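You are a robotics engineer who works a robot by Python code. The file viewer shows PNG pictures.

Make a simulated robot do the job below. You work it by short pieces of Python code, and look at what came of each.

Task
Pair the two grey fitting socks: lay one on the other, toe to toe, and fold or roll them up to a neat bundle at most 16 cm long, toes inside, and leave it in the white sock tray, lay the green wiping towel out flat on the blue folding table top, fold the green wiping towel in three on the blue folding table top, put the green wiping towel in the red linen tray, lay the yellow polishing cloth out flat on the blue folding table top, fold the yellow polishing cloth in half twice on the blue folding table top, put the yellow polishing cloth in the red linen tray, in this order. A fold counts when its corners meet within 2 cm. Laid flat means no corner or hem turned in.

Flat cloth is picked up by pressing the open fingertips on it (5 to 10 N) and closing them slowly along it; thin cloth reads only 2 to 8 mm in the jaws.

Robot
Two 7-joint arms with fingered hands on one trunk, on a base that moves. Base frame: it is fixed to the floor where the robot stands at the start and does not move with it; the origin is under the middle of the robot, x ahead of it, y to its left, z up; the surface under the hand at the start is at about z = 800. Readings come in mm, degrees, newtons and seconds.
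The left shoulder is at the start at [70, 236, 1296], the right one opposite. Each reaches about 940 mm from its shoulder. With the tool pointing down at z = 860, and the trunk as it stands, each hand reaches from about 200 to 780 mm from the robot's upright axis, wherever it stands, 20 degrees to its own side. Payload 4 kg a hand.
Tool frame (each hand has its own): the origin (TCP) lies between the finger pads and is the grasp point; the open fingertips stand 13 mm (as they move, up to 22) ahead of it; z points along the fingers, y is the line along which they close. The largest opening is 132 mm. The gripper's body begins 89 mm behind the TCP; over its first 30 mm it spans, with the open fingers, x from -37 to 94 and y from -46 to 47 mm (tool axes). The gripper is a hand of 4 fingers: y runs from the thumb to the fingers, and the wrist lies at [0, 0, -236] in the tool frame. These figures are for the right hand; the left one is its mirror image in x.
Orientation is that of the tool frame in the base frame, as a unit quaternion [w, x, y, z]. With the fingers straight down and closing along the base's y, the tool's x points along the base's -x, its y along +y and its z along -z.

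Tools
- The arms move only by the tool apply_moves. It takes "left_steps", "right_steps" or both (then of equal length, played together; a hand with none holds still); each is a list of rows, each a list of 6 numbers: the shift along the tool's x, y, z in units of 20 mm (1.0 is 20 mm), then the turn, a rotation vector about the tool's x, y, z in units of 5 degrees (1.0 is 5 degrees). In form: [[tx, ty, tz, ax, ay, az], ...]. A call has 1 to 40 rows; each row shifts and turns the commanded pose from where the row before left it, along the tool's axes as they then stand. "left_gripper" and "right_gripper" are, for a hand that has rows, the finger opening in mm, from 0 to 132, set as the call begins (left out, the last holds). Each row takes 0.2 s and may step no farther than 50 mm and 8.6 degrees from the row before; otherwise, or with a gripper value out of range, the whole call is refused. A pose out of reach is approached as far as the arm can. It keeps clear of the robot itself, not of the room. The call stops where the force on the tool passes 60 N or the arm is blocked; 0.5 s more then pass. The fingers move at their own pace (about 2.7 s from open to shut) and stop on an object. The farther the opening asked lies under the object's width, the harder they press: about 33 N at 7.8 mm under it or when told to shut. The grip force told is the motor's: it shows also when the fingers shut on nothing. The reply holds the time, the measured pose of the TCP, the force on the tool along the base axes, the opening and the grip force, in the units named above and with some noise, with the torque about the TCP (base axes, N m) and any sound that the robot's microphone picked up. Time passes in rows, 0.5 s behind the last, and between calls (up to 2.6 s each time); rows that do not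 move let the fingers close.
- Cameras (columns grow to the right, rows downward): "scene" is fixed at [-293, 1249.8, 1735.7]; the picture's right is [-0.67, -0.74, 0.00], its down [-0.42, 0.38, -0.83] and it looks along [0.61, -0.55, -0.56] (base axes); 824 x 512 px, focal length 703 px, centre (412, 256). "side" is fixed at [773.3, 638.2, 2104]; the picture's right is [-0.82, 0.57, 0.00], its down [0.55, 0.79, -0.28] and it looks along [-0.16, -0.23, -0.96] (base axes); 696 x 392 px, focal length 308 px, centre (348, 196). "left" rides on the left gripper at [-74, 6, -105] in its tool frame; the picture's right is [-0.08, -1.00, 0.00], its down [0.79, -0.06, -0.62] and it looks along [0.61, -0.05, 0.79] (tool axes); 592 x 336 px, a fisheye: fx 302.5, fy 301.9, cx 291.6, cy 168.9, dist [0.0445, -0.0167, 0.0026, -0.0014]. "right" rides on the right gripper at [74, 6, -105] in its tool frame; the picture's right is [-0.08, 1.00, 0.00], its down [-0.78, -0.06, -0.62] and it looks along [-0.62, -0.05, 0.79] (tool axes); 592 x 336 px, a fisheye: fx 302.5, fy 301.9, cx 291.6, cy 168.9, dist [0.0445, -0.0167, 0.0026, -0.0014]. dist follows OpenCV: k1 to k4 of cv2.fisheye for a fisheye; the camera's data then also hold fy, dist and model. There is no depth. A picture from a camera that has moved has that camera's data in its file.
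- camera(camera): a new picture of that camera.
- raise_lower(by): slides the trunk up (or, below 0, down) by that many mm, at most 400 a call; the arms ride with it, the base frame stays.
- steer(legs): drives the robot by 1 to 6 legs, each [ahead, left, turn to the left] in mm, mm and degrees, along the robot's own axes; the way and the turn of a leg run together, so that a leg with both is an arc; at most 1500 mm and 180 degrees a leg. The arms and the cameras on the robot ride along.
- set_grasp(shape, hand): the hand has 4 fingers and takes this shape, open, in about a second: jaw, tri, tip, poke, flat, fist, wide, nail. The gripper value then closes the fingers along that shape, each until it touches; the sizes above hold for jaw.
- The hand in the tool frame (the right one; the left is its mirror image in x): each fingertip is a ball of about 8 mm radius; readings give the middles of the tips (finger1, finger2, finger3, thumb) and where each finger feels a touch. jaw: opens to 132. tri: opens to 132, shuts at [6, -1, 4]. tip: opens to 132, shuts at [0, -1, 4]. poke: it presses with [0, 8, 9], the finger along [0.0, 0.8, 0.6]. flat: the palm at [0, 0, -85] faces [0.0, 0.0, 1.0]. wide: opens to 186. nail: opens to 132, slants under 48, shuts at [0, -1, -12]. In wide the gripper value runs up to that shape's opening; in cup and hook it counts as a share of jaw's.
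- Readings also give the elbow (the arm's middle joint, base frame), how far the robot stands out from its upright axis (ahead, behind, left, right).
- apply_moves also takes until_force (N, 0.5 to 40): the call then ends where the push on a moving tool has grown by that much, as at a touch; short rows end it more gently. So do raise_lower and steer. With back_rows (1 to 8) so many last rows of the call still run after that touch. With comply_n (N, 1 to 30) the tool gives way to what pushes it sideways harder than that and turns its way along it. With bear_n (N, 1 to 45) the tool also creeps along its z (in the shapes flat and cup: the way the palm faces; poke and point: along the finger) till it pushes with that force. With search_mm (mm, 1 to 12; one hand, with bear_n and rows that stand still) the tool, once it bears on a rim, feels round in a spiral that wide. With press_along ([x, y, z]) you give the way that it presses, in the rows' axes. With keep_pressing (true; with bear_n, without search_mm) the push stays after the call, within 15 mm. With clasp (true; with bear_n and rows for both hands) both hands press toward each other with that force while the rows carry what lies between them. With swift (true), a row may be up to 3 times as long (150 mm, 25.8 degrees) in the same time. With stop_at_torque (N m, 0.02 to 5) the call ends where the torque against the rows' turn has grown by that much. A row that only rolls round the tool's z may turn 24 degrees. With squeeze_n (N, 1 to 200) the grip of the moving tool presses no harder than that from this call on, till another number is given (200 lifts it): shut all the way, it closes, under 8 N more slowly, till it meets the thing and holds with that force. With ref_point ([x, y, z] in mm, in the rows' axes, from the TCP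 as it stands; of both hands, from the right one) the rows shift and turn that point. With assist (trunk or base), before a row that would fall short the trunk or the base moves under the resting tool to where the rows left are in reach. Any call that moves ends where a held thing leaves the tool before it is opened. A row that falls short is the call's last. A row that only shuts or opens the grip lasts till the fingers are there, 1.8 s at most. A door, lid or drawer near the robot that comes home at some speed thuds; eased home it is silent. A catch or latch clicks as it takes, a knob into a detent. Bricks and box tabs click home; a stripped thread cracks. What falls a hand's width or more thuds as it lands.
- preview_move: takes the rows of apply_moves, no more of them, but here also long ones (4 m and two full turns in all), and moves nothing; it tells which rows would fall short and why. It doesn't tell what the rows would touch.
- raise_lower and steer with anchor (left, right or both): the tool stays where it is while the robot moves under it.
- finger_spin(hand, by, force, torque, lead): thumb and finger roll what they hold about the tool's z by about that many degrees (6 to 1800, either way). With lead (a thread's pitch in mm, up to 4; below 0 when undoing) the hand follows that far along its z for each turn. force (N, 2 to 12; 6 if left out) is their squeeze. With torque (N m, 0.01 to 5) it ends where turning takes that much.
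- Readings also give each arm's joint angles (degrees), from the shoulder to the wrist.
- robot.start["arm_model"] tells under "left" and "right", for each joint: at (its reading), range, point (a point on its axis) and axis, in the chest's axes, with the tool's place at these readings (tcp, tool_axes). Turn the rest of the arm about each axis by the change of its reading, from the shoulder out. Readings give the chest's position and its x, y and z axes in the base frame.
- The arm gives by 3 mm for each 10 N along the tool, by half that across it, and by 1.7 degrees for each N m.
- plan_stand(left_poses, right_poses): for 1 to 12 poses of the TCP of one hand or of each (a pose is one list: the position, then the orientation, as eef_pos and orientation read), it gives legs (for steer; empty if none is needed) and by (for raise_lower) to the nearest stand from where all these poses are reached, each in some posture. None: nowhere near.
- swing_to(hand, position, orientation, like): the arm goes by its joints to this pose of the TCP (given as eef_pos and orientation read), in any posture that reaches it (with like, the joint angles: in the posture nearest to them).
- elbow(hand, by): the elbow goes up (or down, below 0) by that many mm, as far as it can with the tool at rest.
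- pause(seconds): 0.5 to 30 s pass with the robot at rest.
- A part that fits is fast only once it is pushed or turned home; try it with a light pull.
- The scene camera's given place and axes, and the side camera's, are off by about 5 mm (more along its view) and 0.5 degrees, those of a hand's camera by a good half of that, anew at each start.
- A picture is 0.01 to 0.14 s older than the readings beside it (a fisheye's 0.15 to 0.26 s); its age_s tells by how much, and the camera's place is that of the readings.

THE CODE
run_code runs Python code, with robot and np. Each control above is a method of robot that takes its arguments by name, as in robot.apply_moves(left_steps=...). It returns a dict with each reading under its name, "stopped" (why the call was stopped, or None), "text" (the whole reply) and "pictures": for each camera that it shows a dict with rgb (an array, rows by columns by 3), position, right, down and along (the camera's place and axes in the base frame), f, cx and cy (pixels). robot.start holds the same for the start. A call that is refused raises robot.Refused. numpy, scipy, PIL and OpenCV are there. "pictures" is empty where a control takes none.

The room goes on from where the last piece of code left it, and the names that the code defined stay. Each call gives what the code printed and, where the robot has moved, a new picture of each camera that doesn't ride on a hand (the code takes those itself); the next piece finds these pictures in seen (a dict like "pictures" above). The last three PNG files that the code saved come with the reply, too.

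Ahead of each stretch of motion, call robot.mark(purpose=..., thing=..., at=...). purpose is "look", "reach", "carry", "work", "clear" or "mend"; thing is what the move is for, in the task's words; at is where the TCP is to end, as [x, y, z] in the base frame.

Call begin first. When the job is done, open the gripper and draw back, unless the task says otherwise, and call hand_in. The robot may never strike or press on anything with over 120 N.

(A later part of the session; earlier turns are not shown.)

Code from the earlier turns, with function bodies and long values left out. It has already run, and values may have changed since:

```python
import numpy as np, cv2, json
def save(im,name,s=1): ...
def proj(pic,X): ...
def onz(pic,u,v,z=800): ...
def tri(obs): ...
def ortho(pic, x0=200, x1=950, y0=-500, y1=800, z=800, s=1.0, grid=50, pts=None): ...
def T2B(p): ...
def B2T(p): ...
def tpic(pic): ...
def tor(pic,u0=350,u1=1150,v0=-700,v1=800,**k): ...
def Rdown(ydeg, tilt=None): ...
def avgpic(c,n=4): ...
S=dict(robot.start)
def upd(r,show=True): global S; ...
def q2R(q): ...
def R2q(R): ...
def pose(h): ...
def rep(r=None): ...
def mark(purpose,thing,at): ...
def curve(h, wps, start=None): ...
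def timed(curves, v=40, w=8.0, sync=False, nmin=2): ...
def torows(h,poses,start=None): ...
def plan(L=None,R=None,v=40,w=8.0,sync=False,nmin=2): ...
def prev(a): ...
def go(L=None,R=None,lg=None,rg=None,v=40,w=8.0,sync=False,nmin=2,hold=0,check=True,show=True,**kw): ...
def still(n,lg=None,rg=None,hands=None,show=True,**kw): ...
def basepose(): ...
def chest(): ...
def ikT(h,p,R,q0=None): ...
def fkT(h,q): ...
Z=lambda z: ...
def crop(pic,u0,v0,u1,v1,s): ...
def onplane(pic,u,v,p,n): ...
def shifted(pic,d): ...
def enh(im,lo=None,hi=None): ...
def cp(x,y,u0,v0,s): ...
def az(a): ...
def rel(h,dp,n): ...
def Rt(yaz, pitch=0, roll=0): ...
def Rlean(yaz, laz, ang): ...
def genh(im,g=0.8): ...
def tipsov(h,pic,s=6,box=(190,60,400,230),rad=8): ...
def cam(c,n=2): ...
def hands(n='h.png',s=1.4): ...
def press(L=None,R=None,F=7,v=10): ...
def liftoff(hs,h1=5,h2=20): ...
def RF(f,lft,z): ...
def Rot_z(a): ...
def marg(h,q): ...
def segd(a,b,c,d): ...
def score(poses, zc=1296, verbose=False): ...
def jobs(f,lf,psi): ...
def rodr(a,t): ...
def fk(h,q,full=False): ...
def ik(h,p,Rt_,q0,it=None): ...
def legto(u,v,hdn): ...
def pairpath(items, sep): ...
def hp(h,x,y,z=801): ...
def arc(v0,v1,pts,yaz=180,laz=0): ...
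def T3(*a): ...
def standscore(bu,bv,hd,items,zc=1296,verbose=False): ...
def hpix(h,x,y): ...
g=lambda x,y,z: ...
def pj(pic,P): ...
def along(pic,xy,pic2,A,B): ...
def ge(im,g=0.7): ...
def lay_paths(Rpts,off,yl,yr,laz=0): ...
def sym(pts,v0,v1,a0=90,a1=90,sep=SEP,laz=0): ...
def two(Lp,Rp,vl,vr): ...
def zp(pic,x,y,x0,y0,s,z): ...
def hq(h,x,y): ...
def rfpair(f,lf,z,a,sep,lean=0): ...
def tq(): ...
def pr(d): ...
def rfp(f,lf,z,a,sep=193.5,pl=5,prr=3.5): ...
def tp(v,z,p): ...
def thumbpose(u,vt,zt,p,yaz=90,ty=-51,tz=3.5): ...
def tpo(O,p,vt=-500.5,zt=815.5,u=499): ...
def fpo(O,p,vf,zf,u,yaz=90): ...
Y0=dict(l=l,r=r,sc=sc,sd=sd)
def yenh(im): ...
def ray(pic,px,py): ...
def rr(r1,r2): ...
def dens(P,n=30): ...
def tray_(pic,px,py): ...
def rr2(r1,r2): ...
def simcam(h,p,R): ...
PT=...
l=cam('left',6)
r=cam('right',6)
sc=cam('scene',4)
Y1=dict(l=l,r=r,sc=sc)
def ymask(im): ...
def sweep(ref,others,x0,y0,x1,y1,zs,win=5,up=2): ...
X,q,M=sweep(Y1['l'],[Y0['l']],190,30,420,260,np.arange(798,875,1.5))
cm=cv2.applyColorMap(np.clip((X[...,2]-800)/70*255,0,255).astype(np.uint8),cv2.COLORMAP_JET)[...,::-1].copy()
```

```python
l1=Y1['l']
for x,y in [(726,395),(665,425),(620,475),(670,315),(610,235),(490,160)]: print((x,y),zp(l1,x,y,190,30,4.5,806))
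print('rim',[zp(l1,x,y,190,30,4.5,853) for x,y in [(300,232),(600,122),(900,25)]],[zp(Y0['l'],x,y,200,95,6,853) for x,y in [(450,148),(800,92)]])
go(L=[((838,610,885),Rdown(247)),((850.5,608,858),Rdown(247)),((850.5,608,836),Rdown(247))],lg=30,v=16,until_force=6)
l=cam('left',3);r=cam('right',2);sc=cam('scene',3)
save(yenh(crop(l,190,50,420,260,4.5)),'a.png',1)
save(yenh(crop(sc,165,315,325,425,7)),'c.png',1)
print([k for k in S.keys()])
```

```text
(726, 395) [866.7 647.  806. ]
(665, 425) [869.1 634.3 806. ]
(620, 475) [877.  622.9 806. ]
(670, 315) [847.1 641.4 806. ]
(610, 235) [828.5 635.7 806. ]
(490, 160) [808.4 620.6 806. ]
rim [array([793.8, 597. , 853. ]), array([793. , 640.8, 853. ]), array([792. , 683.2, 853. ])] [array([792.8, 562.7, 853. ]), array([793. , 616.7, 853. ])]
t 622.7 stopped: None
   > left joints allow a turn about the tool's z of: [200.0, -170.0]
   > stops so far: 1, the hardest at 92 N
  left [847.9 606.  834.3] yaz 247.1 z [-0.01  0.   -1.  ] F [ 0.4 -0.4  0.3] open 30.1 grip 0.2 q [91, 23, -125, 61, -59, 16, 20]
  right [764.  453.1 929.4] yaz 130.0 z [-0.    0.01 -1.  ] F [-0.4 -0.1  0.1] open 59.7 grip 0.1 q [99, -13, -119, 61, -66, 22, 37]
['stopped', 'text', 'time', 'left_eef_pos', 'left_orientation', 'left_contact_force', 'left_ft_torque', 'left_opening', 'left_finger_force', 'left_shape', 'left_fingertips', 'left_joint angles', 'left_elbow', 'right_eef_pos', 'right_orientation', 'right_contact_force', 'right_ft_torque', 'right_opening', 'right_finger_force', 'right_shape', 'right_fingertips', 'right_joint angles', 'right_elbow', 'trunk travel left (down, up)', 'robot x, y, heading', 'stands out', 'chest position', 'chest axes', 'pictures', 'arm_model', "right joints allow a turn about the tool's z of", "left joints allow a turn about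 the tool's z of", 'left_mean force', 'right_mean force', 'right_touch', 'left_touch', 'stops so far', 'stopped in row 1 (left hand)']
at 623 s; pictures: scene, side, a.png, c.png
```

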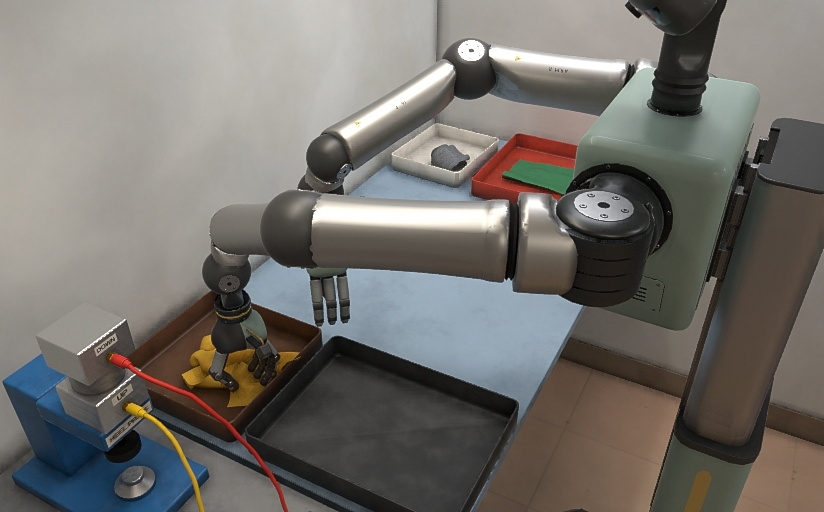

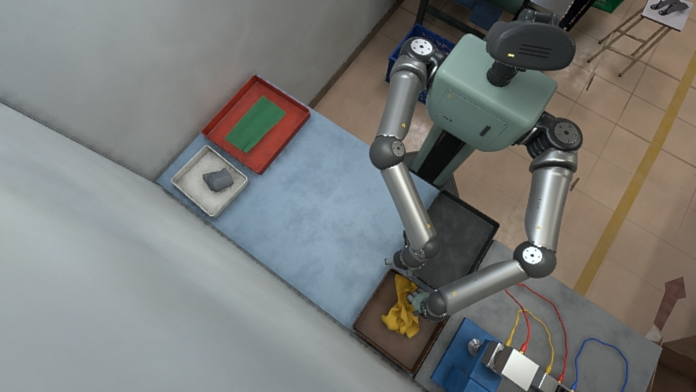

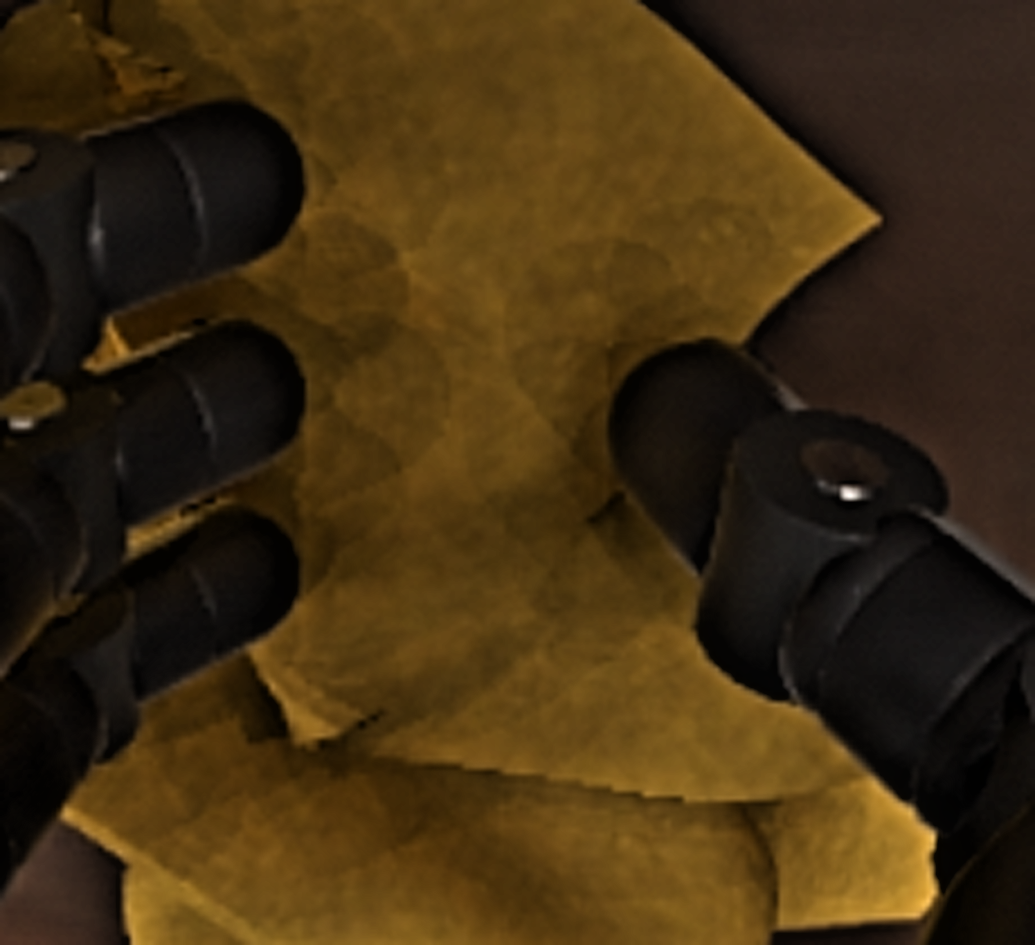

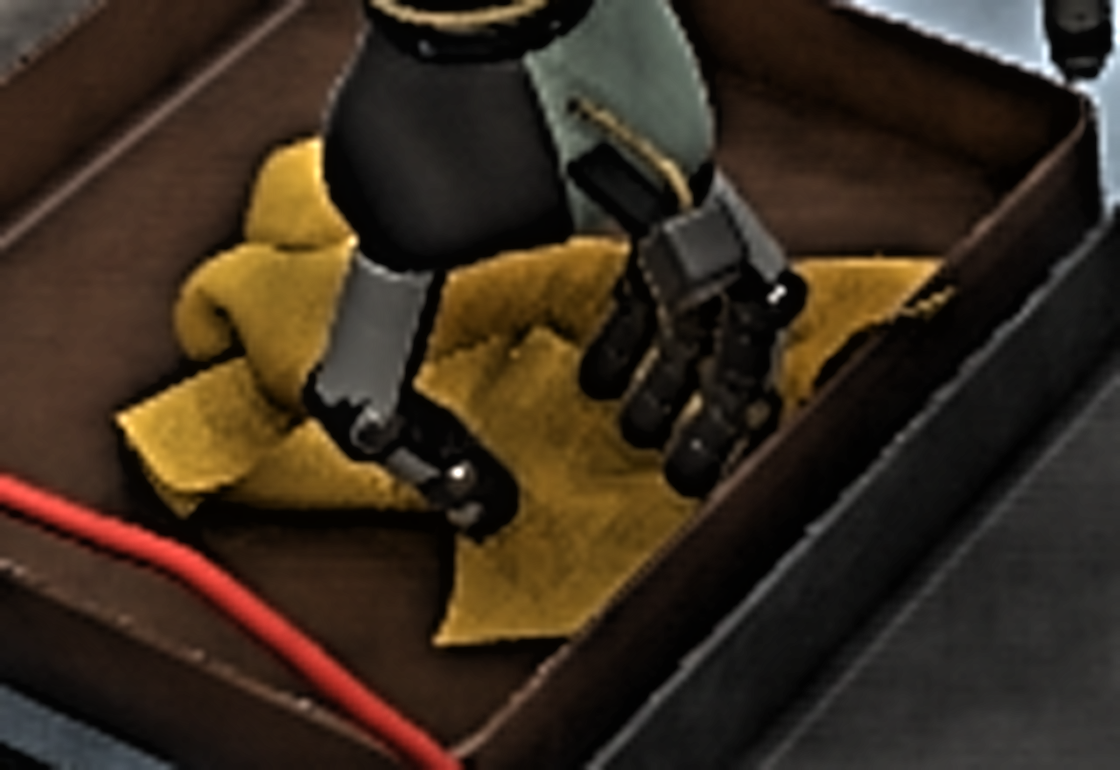

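```python
for x,y in [(882,218),(800,280),(750,345),(640,2),(760,110),(610,505)]: print((x,y),zp(l,x,y,190,50,4.5,806))
print('B',rr2(tray_(l,*cp(882,218,190,50,4.5)),tray_(sc,*cp(437,643,165,315,7))))
print([B2T(p).round(1) for p in (S['left_fingertips'].values() if isinstance(S['left_fingertips'],dict) else S['left_fingertips'])])
save(yenh(tor(l,790,920,550,690,s=6,z=806,grid=10)),'a.png',1)
```

```text
(882, 218) [854.8 658.6 806. ]
(800, 280) [859.8 647.9 806. ]
(750, 345) [866.5 640.5 806. ]
(640, 2) [823.1 638.6 806. ]
(760, 110) [838.3 647.8 806. ]
(610, 505) [883.9 618.8 806. ]
B (array([854.3, 658.4, 808.3]), 1.4)
[array([-13.5,  29.4,   4.6]), array([ 8.5, 21.7,  4.6]), array([29.4, 13.8,  5.1]), array([ -8.3, -23.5,   4.5])]
at 623 s; pictures: a.png
```

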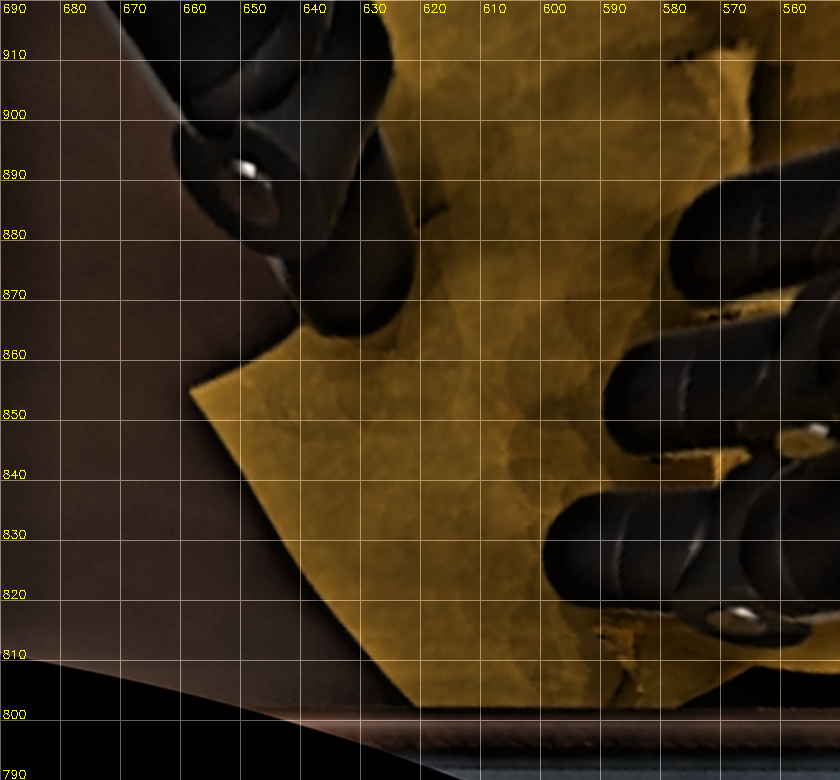

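```python
go(L=[((844.5,617,830),Rdown(252))],v=8,show=False)
press(L=((844.5,618,820),Rdown(252)),F=6,v=6)
l=cam('left',1)
save(yenh(crop(l,190,50,420,260,4)),'a.png',1)
```

```text
t 625.9 stopped: None
   > left_mean force: [0.11, 0.04, 3.54]
   > right_mean force: [-0.07, -0.11, -0.31]
   > left joints allow a turn about the tool's z of: [210.0, -170.0]
   > stops so far: 1, the hardest at 92 N
  left [845.6 615.7 818.6] yaz 252.1 z [-0.   -0.01 -1.  ] F [0.4 0.6 5.6] open 29.6 grip 0.2 q [88, 24, -124, 60, -58, 16, 23]
  right [763.7 453.  929.6] yaz 130.0 z [-0.    0.01 -1.  ] F [1.1 0.4 0.3] open 59.7 grip 0.0 q [99, -13, -119, 61, -66, 22, 37]
left torque in tool axes [-0.06  0.04  0.  ]
at 626 s; pictures: scene, side, a.png
```

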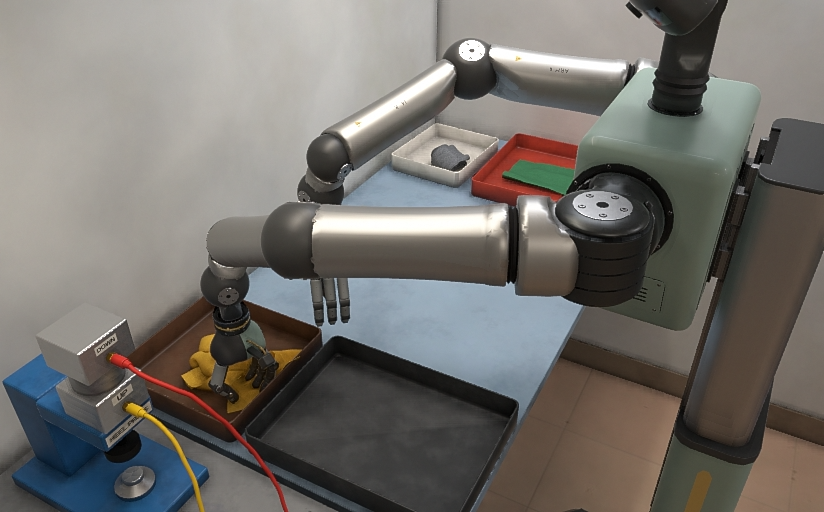

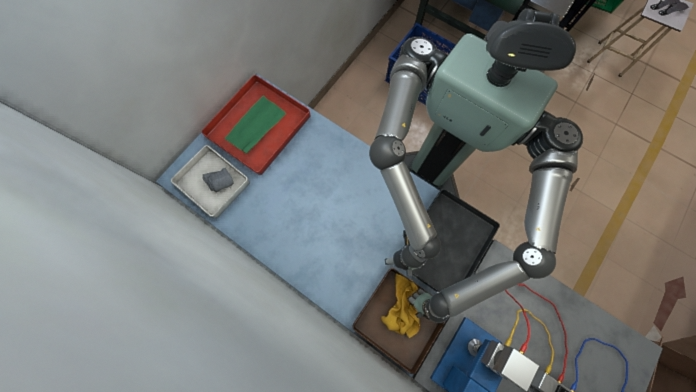

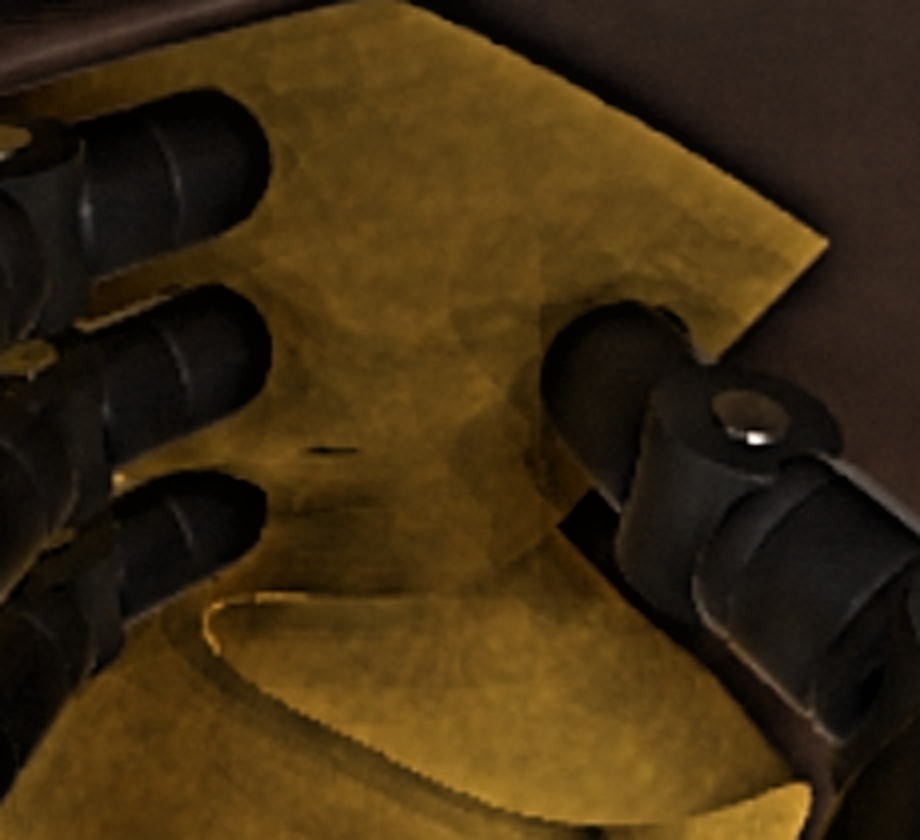

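```python
still(9,lg=0,bear_n=6,squeeze_n=7)
still(2,lg=0,squeeze_n=11,show=False)
mark('carry','yellow polishing cloth',[845,615,900])
liftoff(['left'])
l=cam('left',2);r=cam('right',2);sc=cam('scene',3)
save(yenh(crop(l,170,30,440,300,3.6)),'a.png',1)
save(yenh(crop(sc,165,305,325,425,7)),'c.png',1)
```

```text
t 628.2 stopped: None
   > left_mean force: [-0.23, -0.38, 5.99]
   > right_mean force: [0.07, -0.01, -0.06]
   > left joints allow a turn about the tool's z of: [210.0, -170.0]
   > stops so far: 1, the hardest at 92 N
  left [845.2 615.5 818.6] yaz 252.1 z [-0.   -0.01 -1.  ] F [-0.1 -0.3  4.3] open 0.0 grip 6.9 q [88, 24, -124, 60, -58, 15, 23]
  right [763.6 453.1 929.5] yaz 130.0 z [-0.    0.01 -1.  ] F [0.3 0.8 0. ] open 59.7 grip 0.0 q [99, -13, -119, 61, -66, 22, 37]
t 631.3 stopped: None
   > left joints allow a turn about the tool's z of: [210.0, -170.0]
   > stops so far: 1, the hardest at 92 N
  left [844.3 618.  842.2] yaz 252.1 z [-0.01 -0.   -1.  ] F [-0.7 -0.1  0.3] open 0.0 grip 11.7 q [91, 26, -123, 63, -61, 15, 24]
  right [764.  453.  929.6] yaz 130.0 z [-0.    0.01 -1.  ] F [-0.6  0.3 -0.1] open 59.7 grip 0.1 q [99, -13, -119, 61, -66, 22, 37]
at 631 s; pictures: scene, side, a.png, c.png
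```

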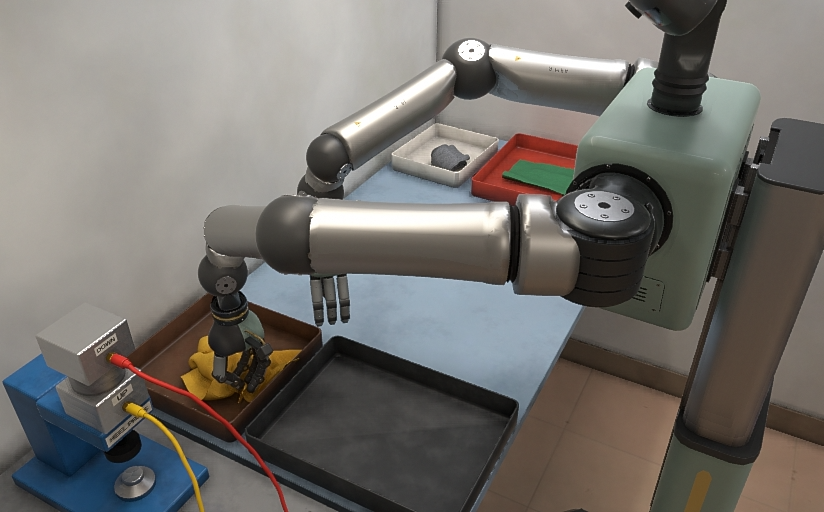

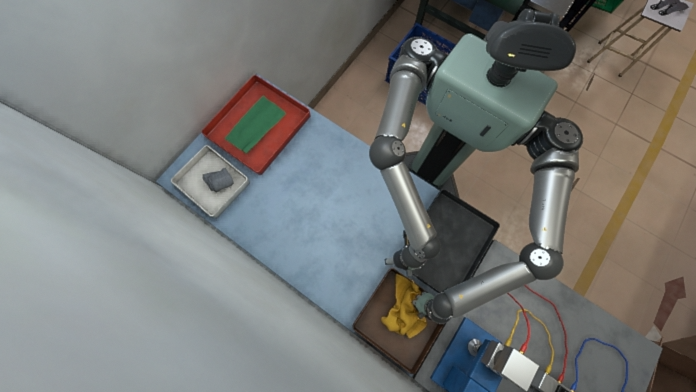

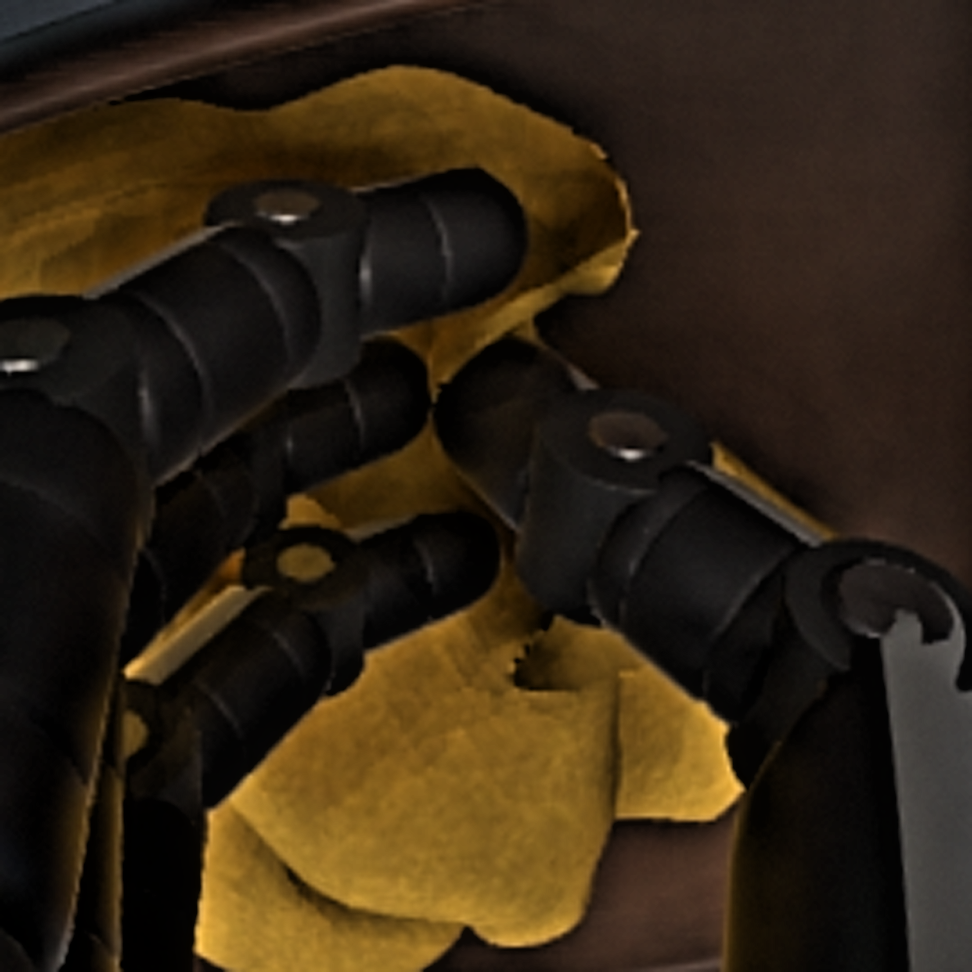

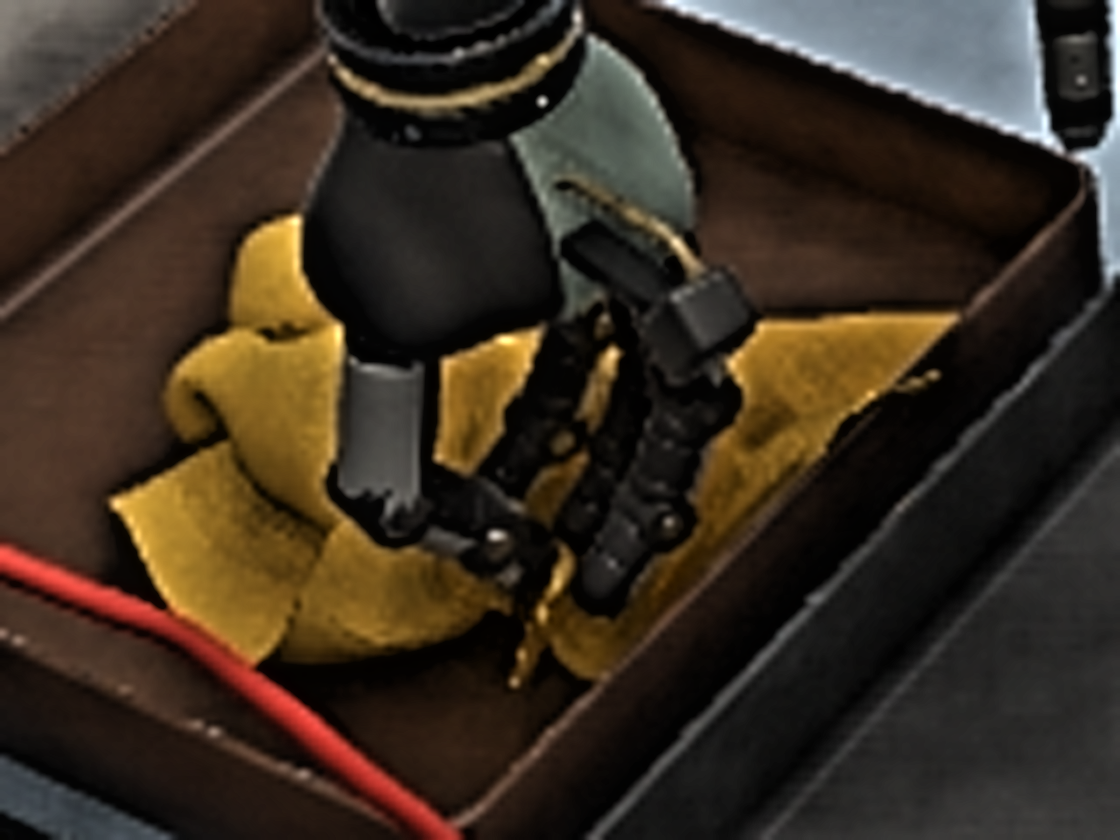

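```python
mark('carry','yellow polishing cloth',[822,607,965])
go(L=[((838,616,890),Rdown(254)),((822,607,965),Rdown(262))],v=18)
l=cam('left',2);r=cam('right',3);sc=cam('scene',3)
save(yenh(crop(r,200,60,460,310,3.8)),'a.png',1)
save(yenh(crop(sc,165,265,325,425,6)),'c.png',1)
save(genh(l['rgb']),'b.png',2)
```

```text
t 633.5 stopped: None
   > left joints allow a turn about the tool's z of: [220.0, -140.0]
   > stops so far: 1, the hardest at 92 N
  left [822.7 606.  964.8] yaz 262.2 z [ 0. -0. -1.] F [ 0.4 -0.8  0.7] open 0.0 grip 11.1 q [104, 32, -117, 79, -73, 15, 39]
  right [764.  453.1 929.5] yaz 130.0 z [-0.    0.01 -1.  ] F [ 0.2  0.  -0.2] open 59.7 grip 0.1 q [100, -13, -119, 62, -66, 22, 37]
at 634 s; pictures: scene, side, a.png, c.png, b.png
```

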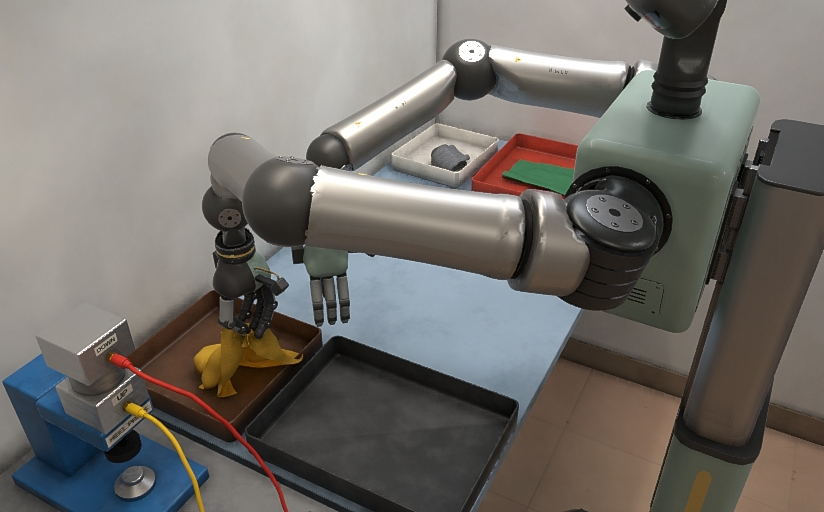

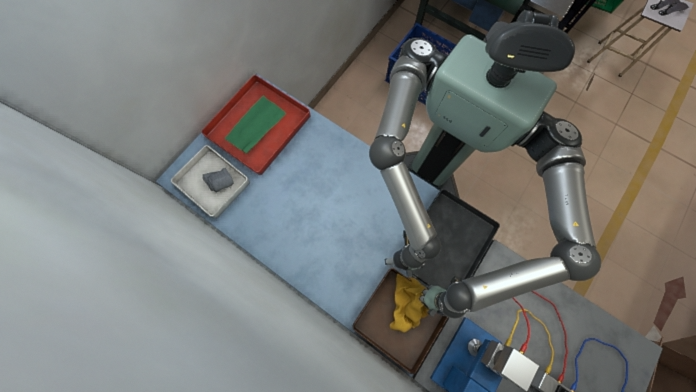

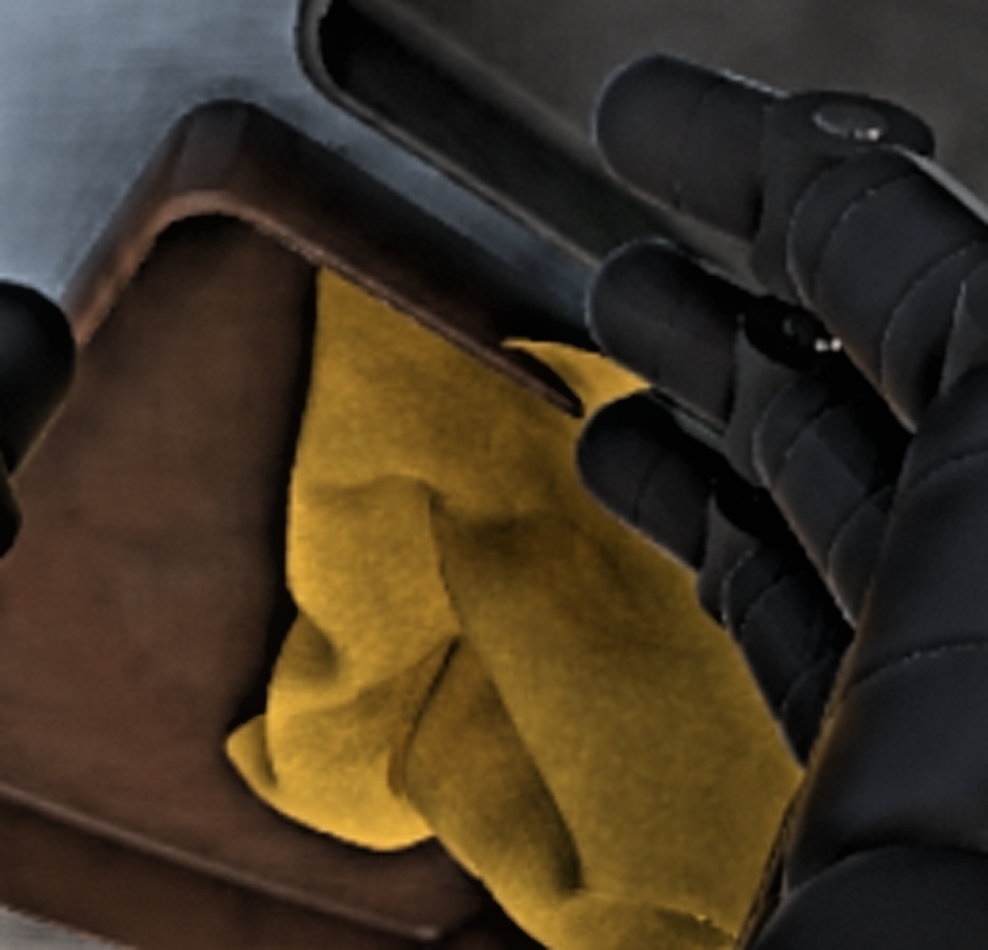

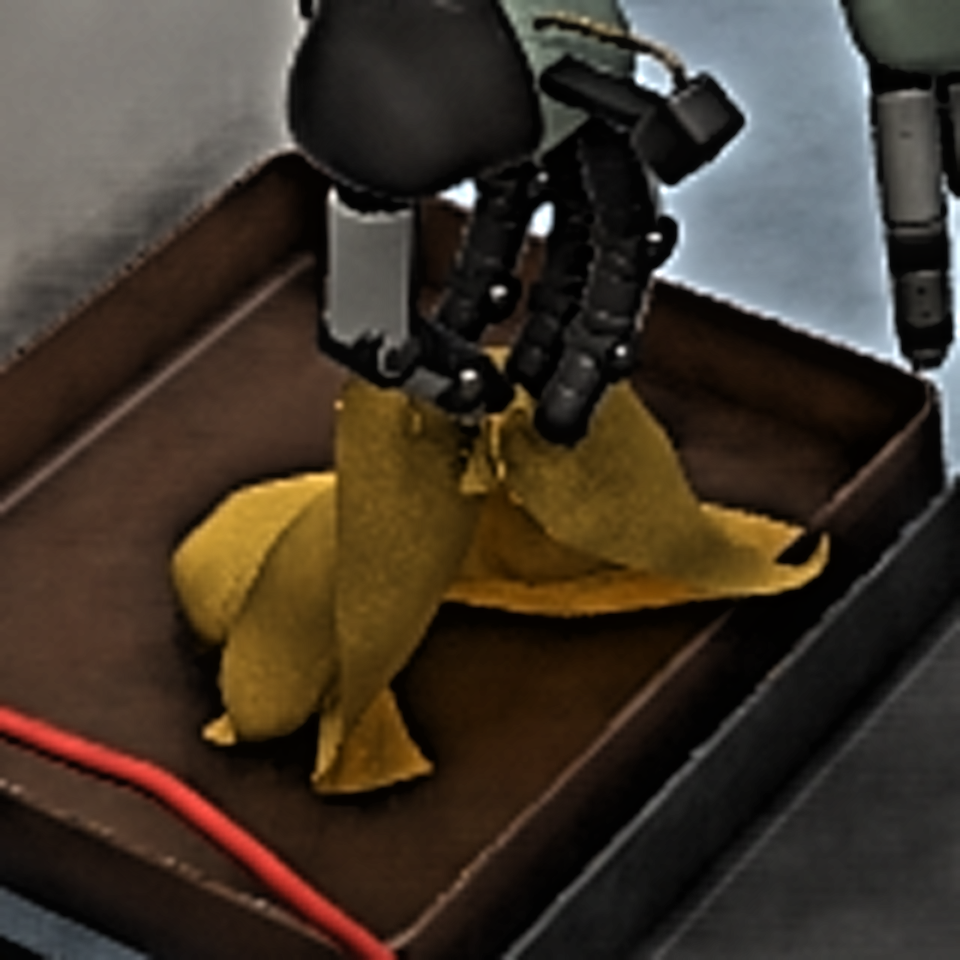

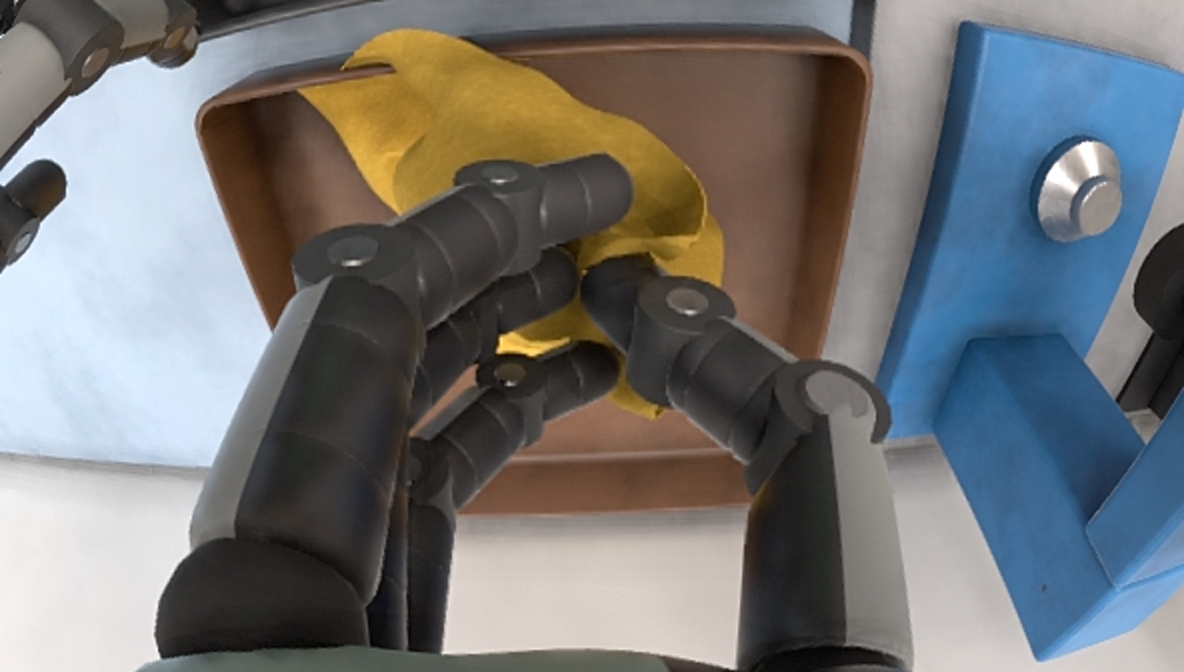

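```python
mark('carry','yellow polishing cloth',[805,570,1050])
go(L=[((805,570,1050),Rdown(275))],R=[((725,395,950),Rdown(135))],v=12,until_force=4)
l=cam('left',2);r=cam('right',3);sc=cam('scene',3)
save(genh(np.hstack([l['rgb'],r['rgb']])),'b.png',1.4)
save(yenh(crop(sc,165,235,325,425,5)),'c.png',1)
```

```text
t 637.8 stopped: None
   > left joints allow a turn about the tool's z of: [240.0, -110.0]
   > right joints allow a turn about the tool's z of: [140.0, -230.0]
   > stops so far: 1, the hardest at 92 N
  left [ 802.4  569.  1049.2] yaz 274.8 z [ 0.  0. -1.] F [ 0.6 -0.5  0.3] open 0.0 grip 10.8 q [117, 29, -122, 86, -74, 24, 60]
  right [725.9 393.3 949.5] yaz 134.6 z [ 0.  0. -1.] F [-0.5  0.2 -0.6] open 59.7 grip 0.1 q [105, 0, -116, 84, -66, 17, 39]
at 638 s; pictures: scene, side, b.png, c.png
```

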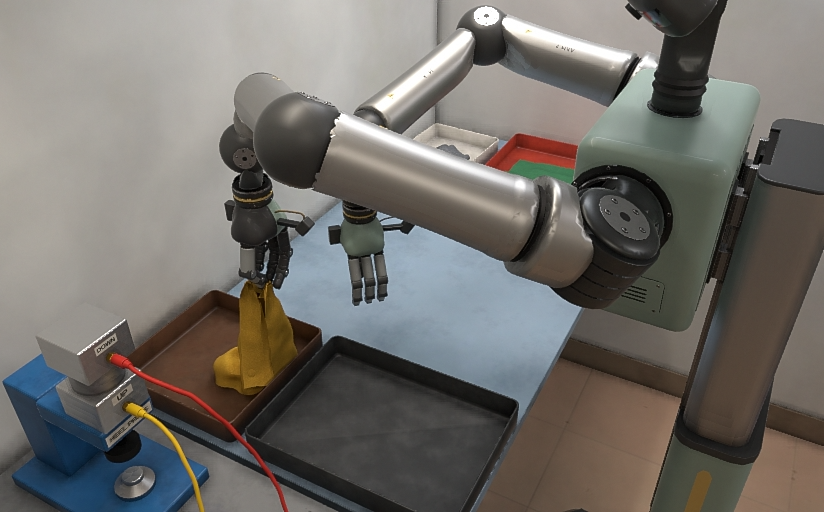

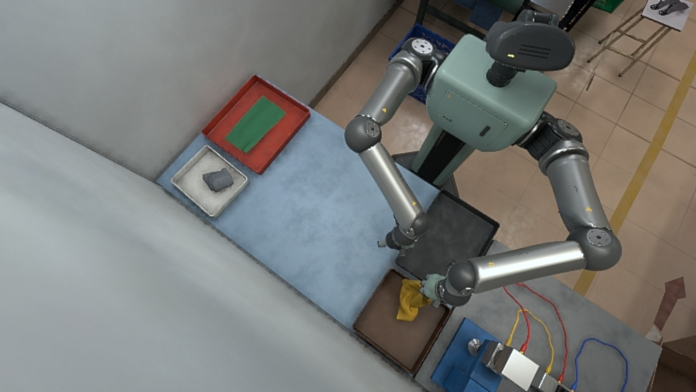

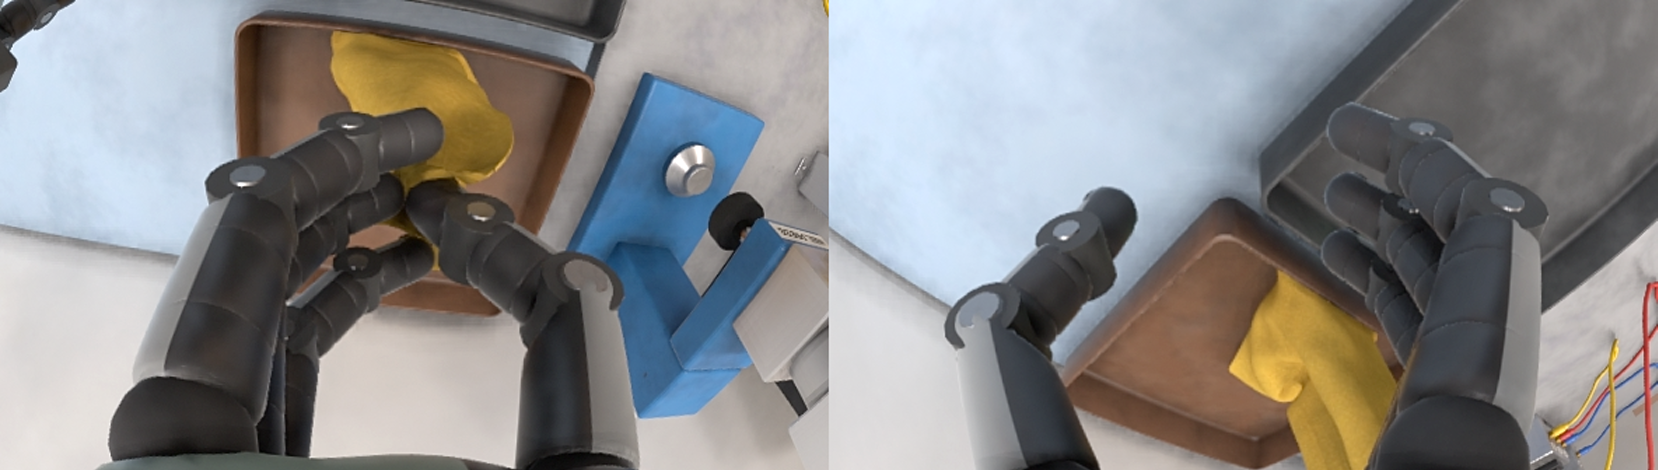

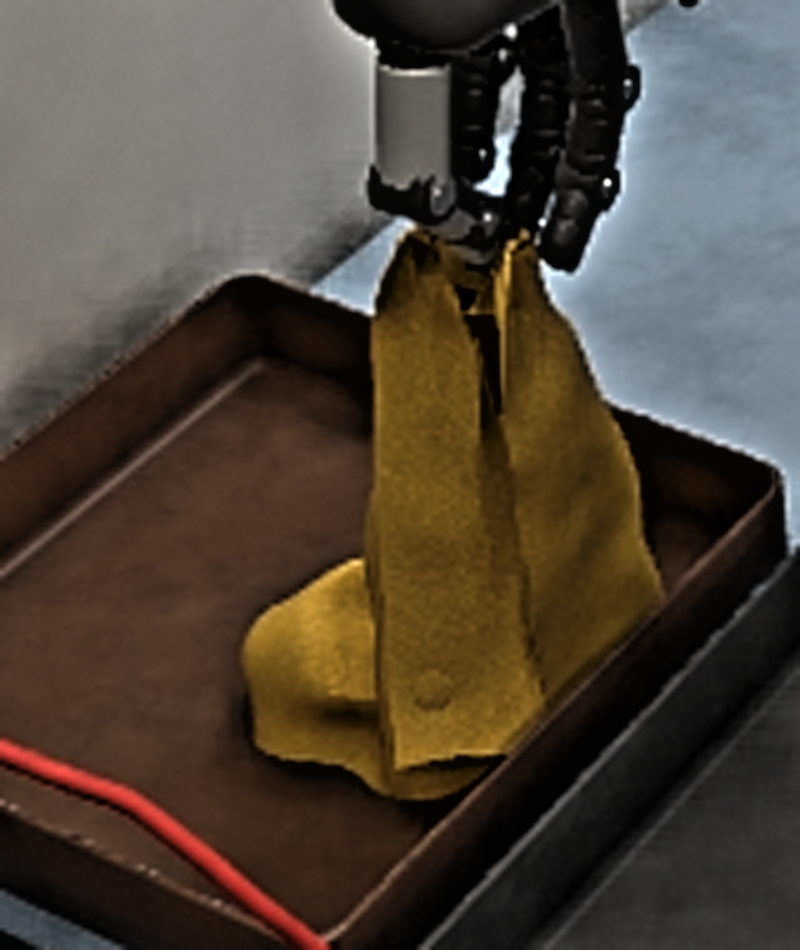

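```python
Lw=[((800,566,1120),Rdown(275)),((770,540,1215),Rdown(275))]
for yz,ln in [(180,60),(180,75),(180,90),(170,75)]:
    Rw=[((700,330,985),Rlean(yz,80,ln))]
    print(yz,ln,prev(plan(L=Lw,R=Rw,v=25)))
print('A',rr2(tray_(sc,*cp(398,770,165,235,5)),tray_(r,*[(1378/1.4-592),330/1.4])))
```

```text
180 60 True
180 75 True
180 90 True
170 75 True
A (array([820.7, 630.9, 831.4]), 29.1)
at 638 s; pictures: scene, side
```

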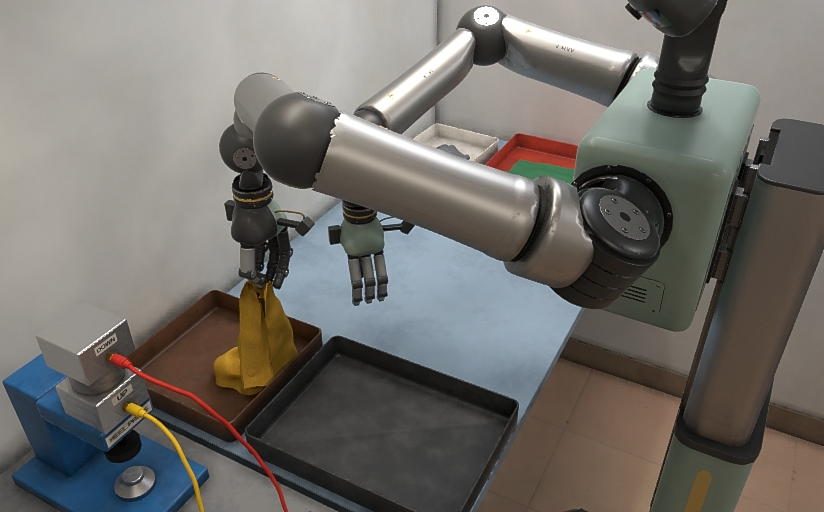

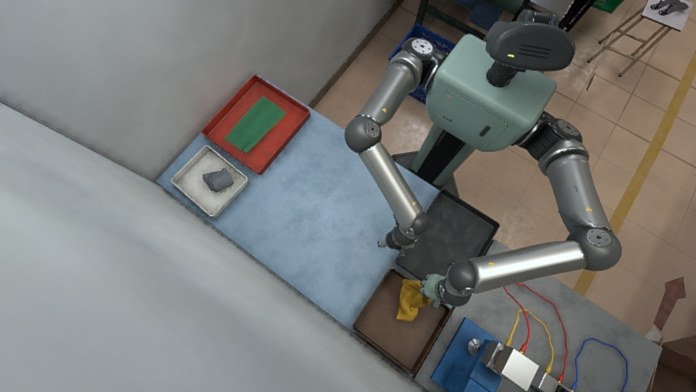

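```python
mark('carry','yellow polishing cloth',[760,530,1235])
Lw=[((803,568,1140),Rdown(275)),((790,557,1215),Rdown(275)),((755,525,1238),Rdown(275))]
Rw=[((720,345,1000),Rlean(170,80,72))]
go(L=Lw,R=Rw,v=22)
l=cam('left',2);r=cam('right',3);sc=cam('scene',3)
save(genh(np.hstack([l['rgb'],r['rgb']])),'b.png',1.4)
save(yenh(crop(sc,190,170,350,400,4.5)),'c.png',1)
```

```text
t 641.6 stopped: None
   > left joints allow a turn about the tool's z of: [240.0, -110.0]
   > right joints allow a turn about the tool's z of: [210.0, -160.0]
   > stops so far: 1, the hardest at 92 N
  left [ 756.2  525.9 1238.9] yaz 275.1 z [-0.  0. -1.] F [ 0.3  0.1 -0.2] open 0.0 grip 11.4 q [144, 19, -131, 88, -75, 50, 62]
  right [ 719.1  346.1 1000. ] yaz 170.4 z [ 0.16  0.94 -0.31] F [-0.1  0.  -0.4] open 59.7 grip 0.1 q [83, 52, -116, 109, 4, 20, -23]
at 643 s; pictures: scene, side, b.png, c.png
```

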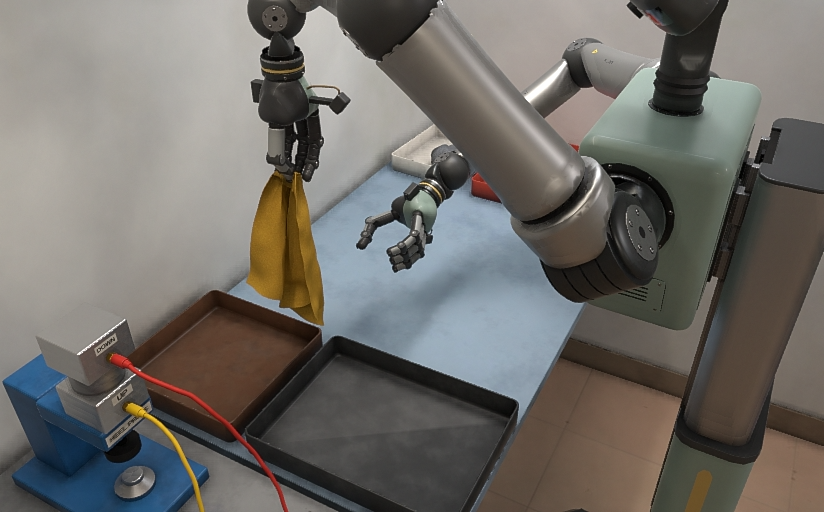

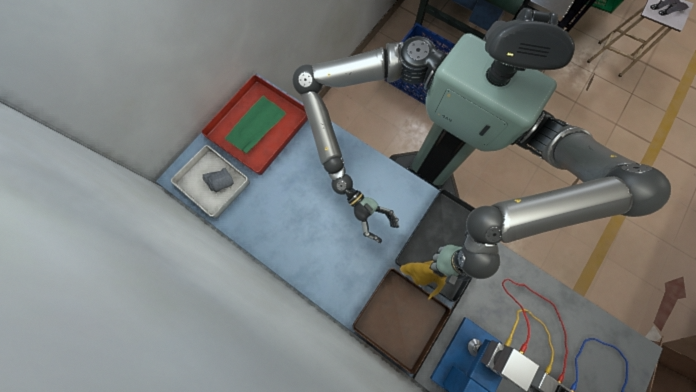

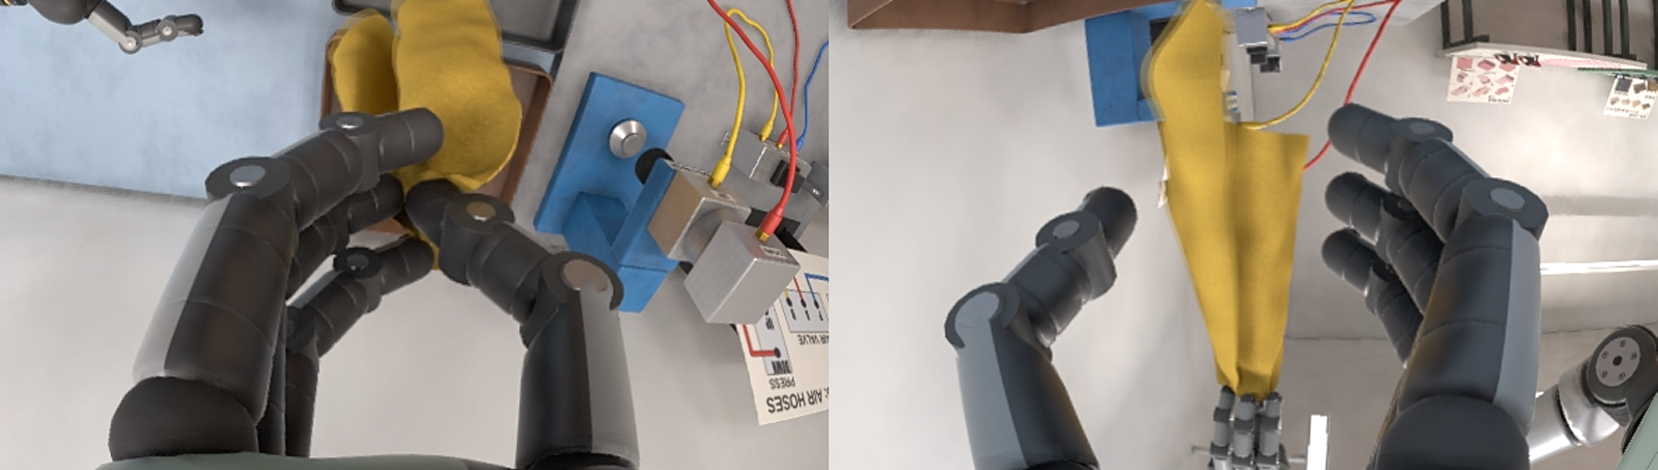

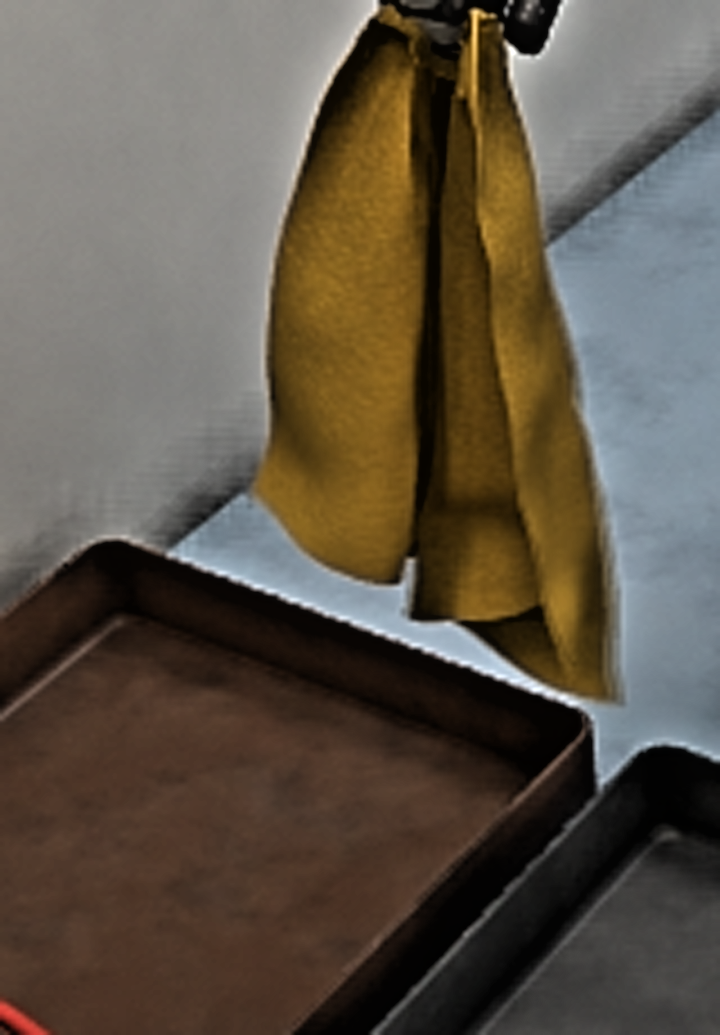

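```python
l=cam('left',1);r=cam('right',1);sc=cam('scene',1);sd=cam('side',1)
save(yenh(np.ascontiguousarray(crop(r,200,0,400,310,3.3))),'a.png',1)
save(yenh(crop(sc,220,160,350,340,5.5)),'c.png',1)
save(np.hstack([yenh(crop(sd,385,235,485,315,8)),yenh(crop(l,220,0,400,160,4))]),'b.png',1)
print(S['time'],r.get('age_s'))
```

```text
641.6 0.229
at 645 s; pictures: a.png, c.png, b.png
```

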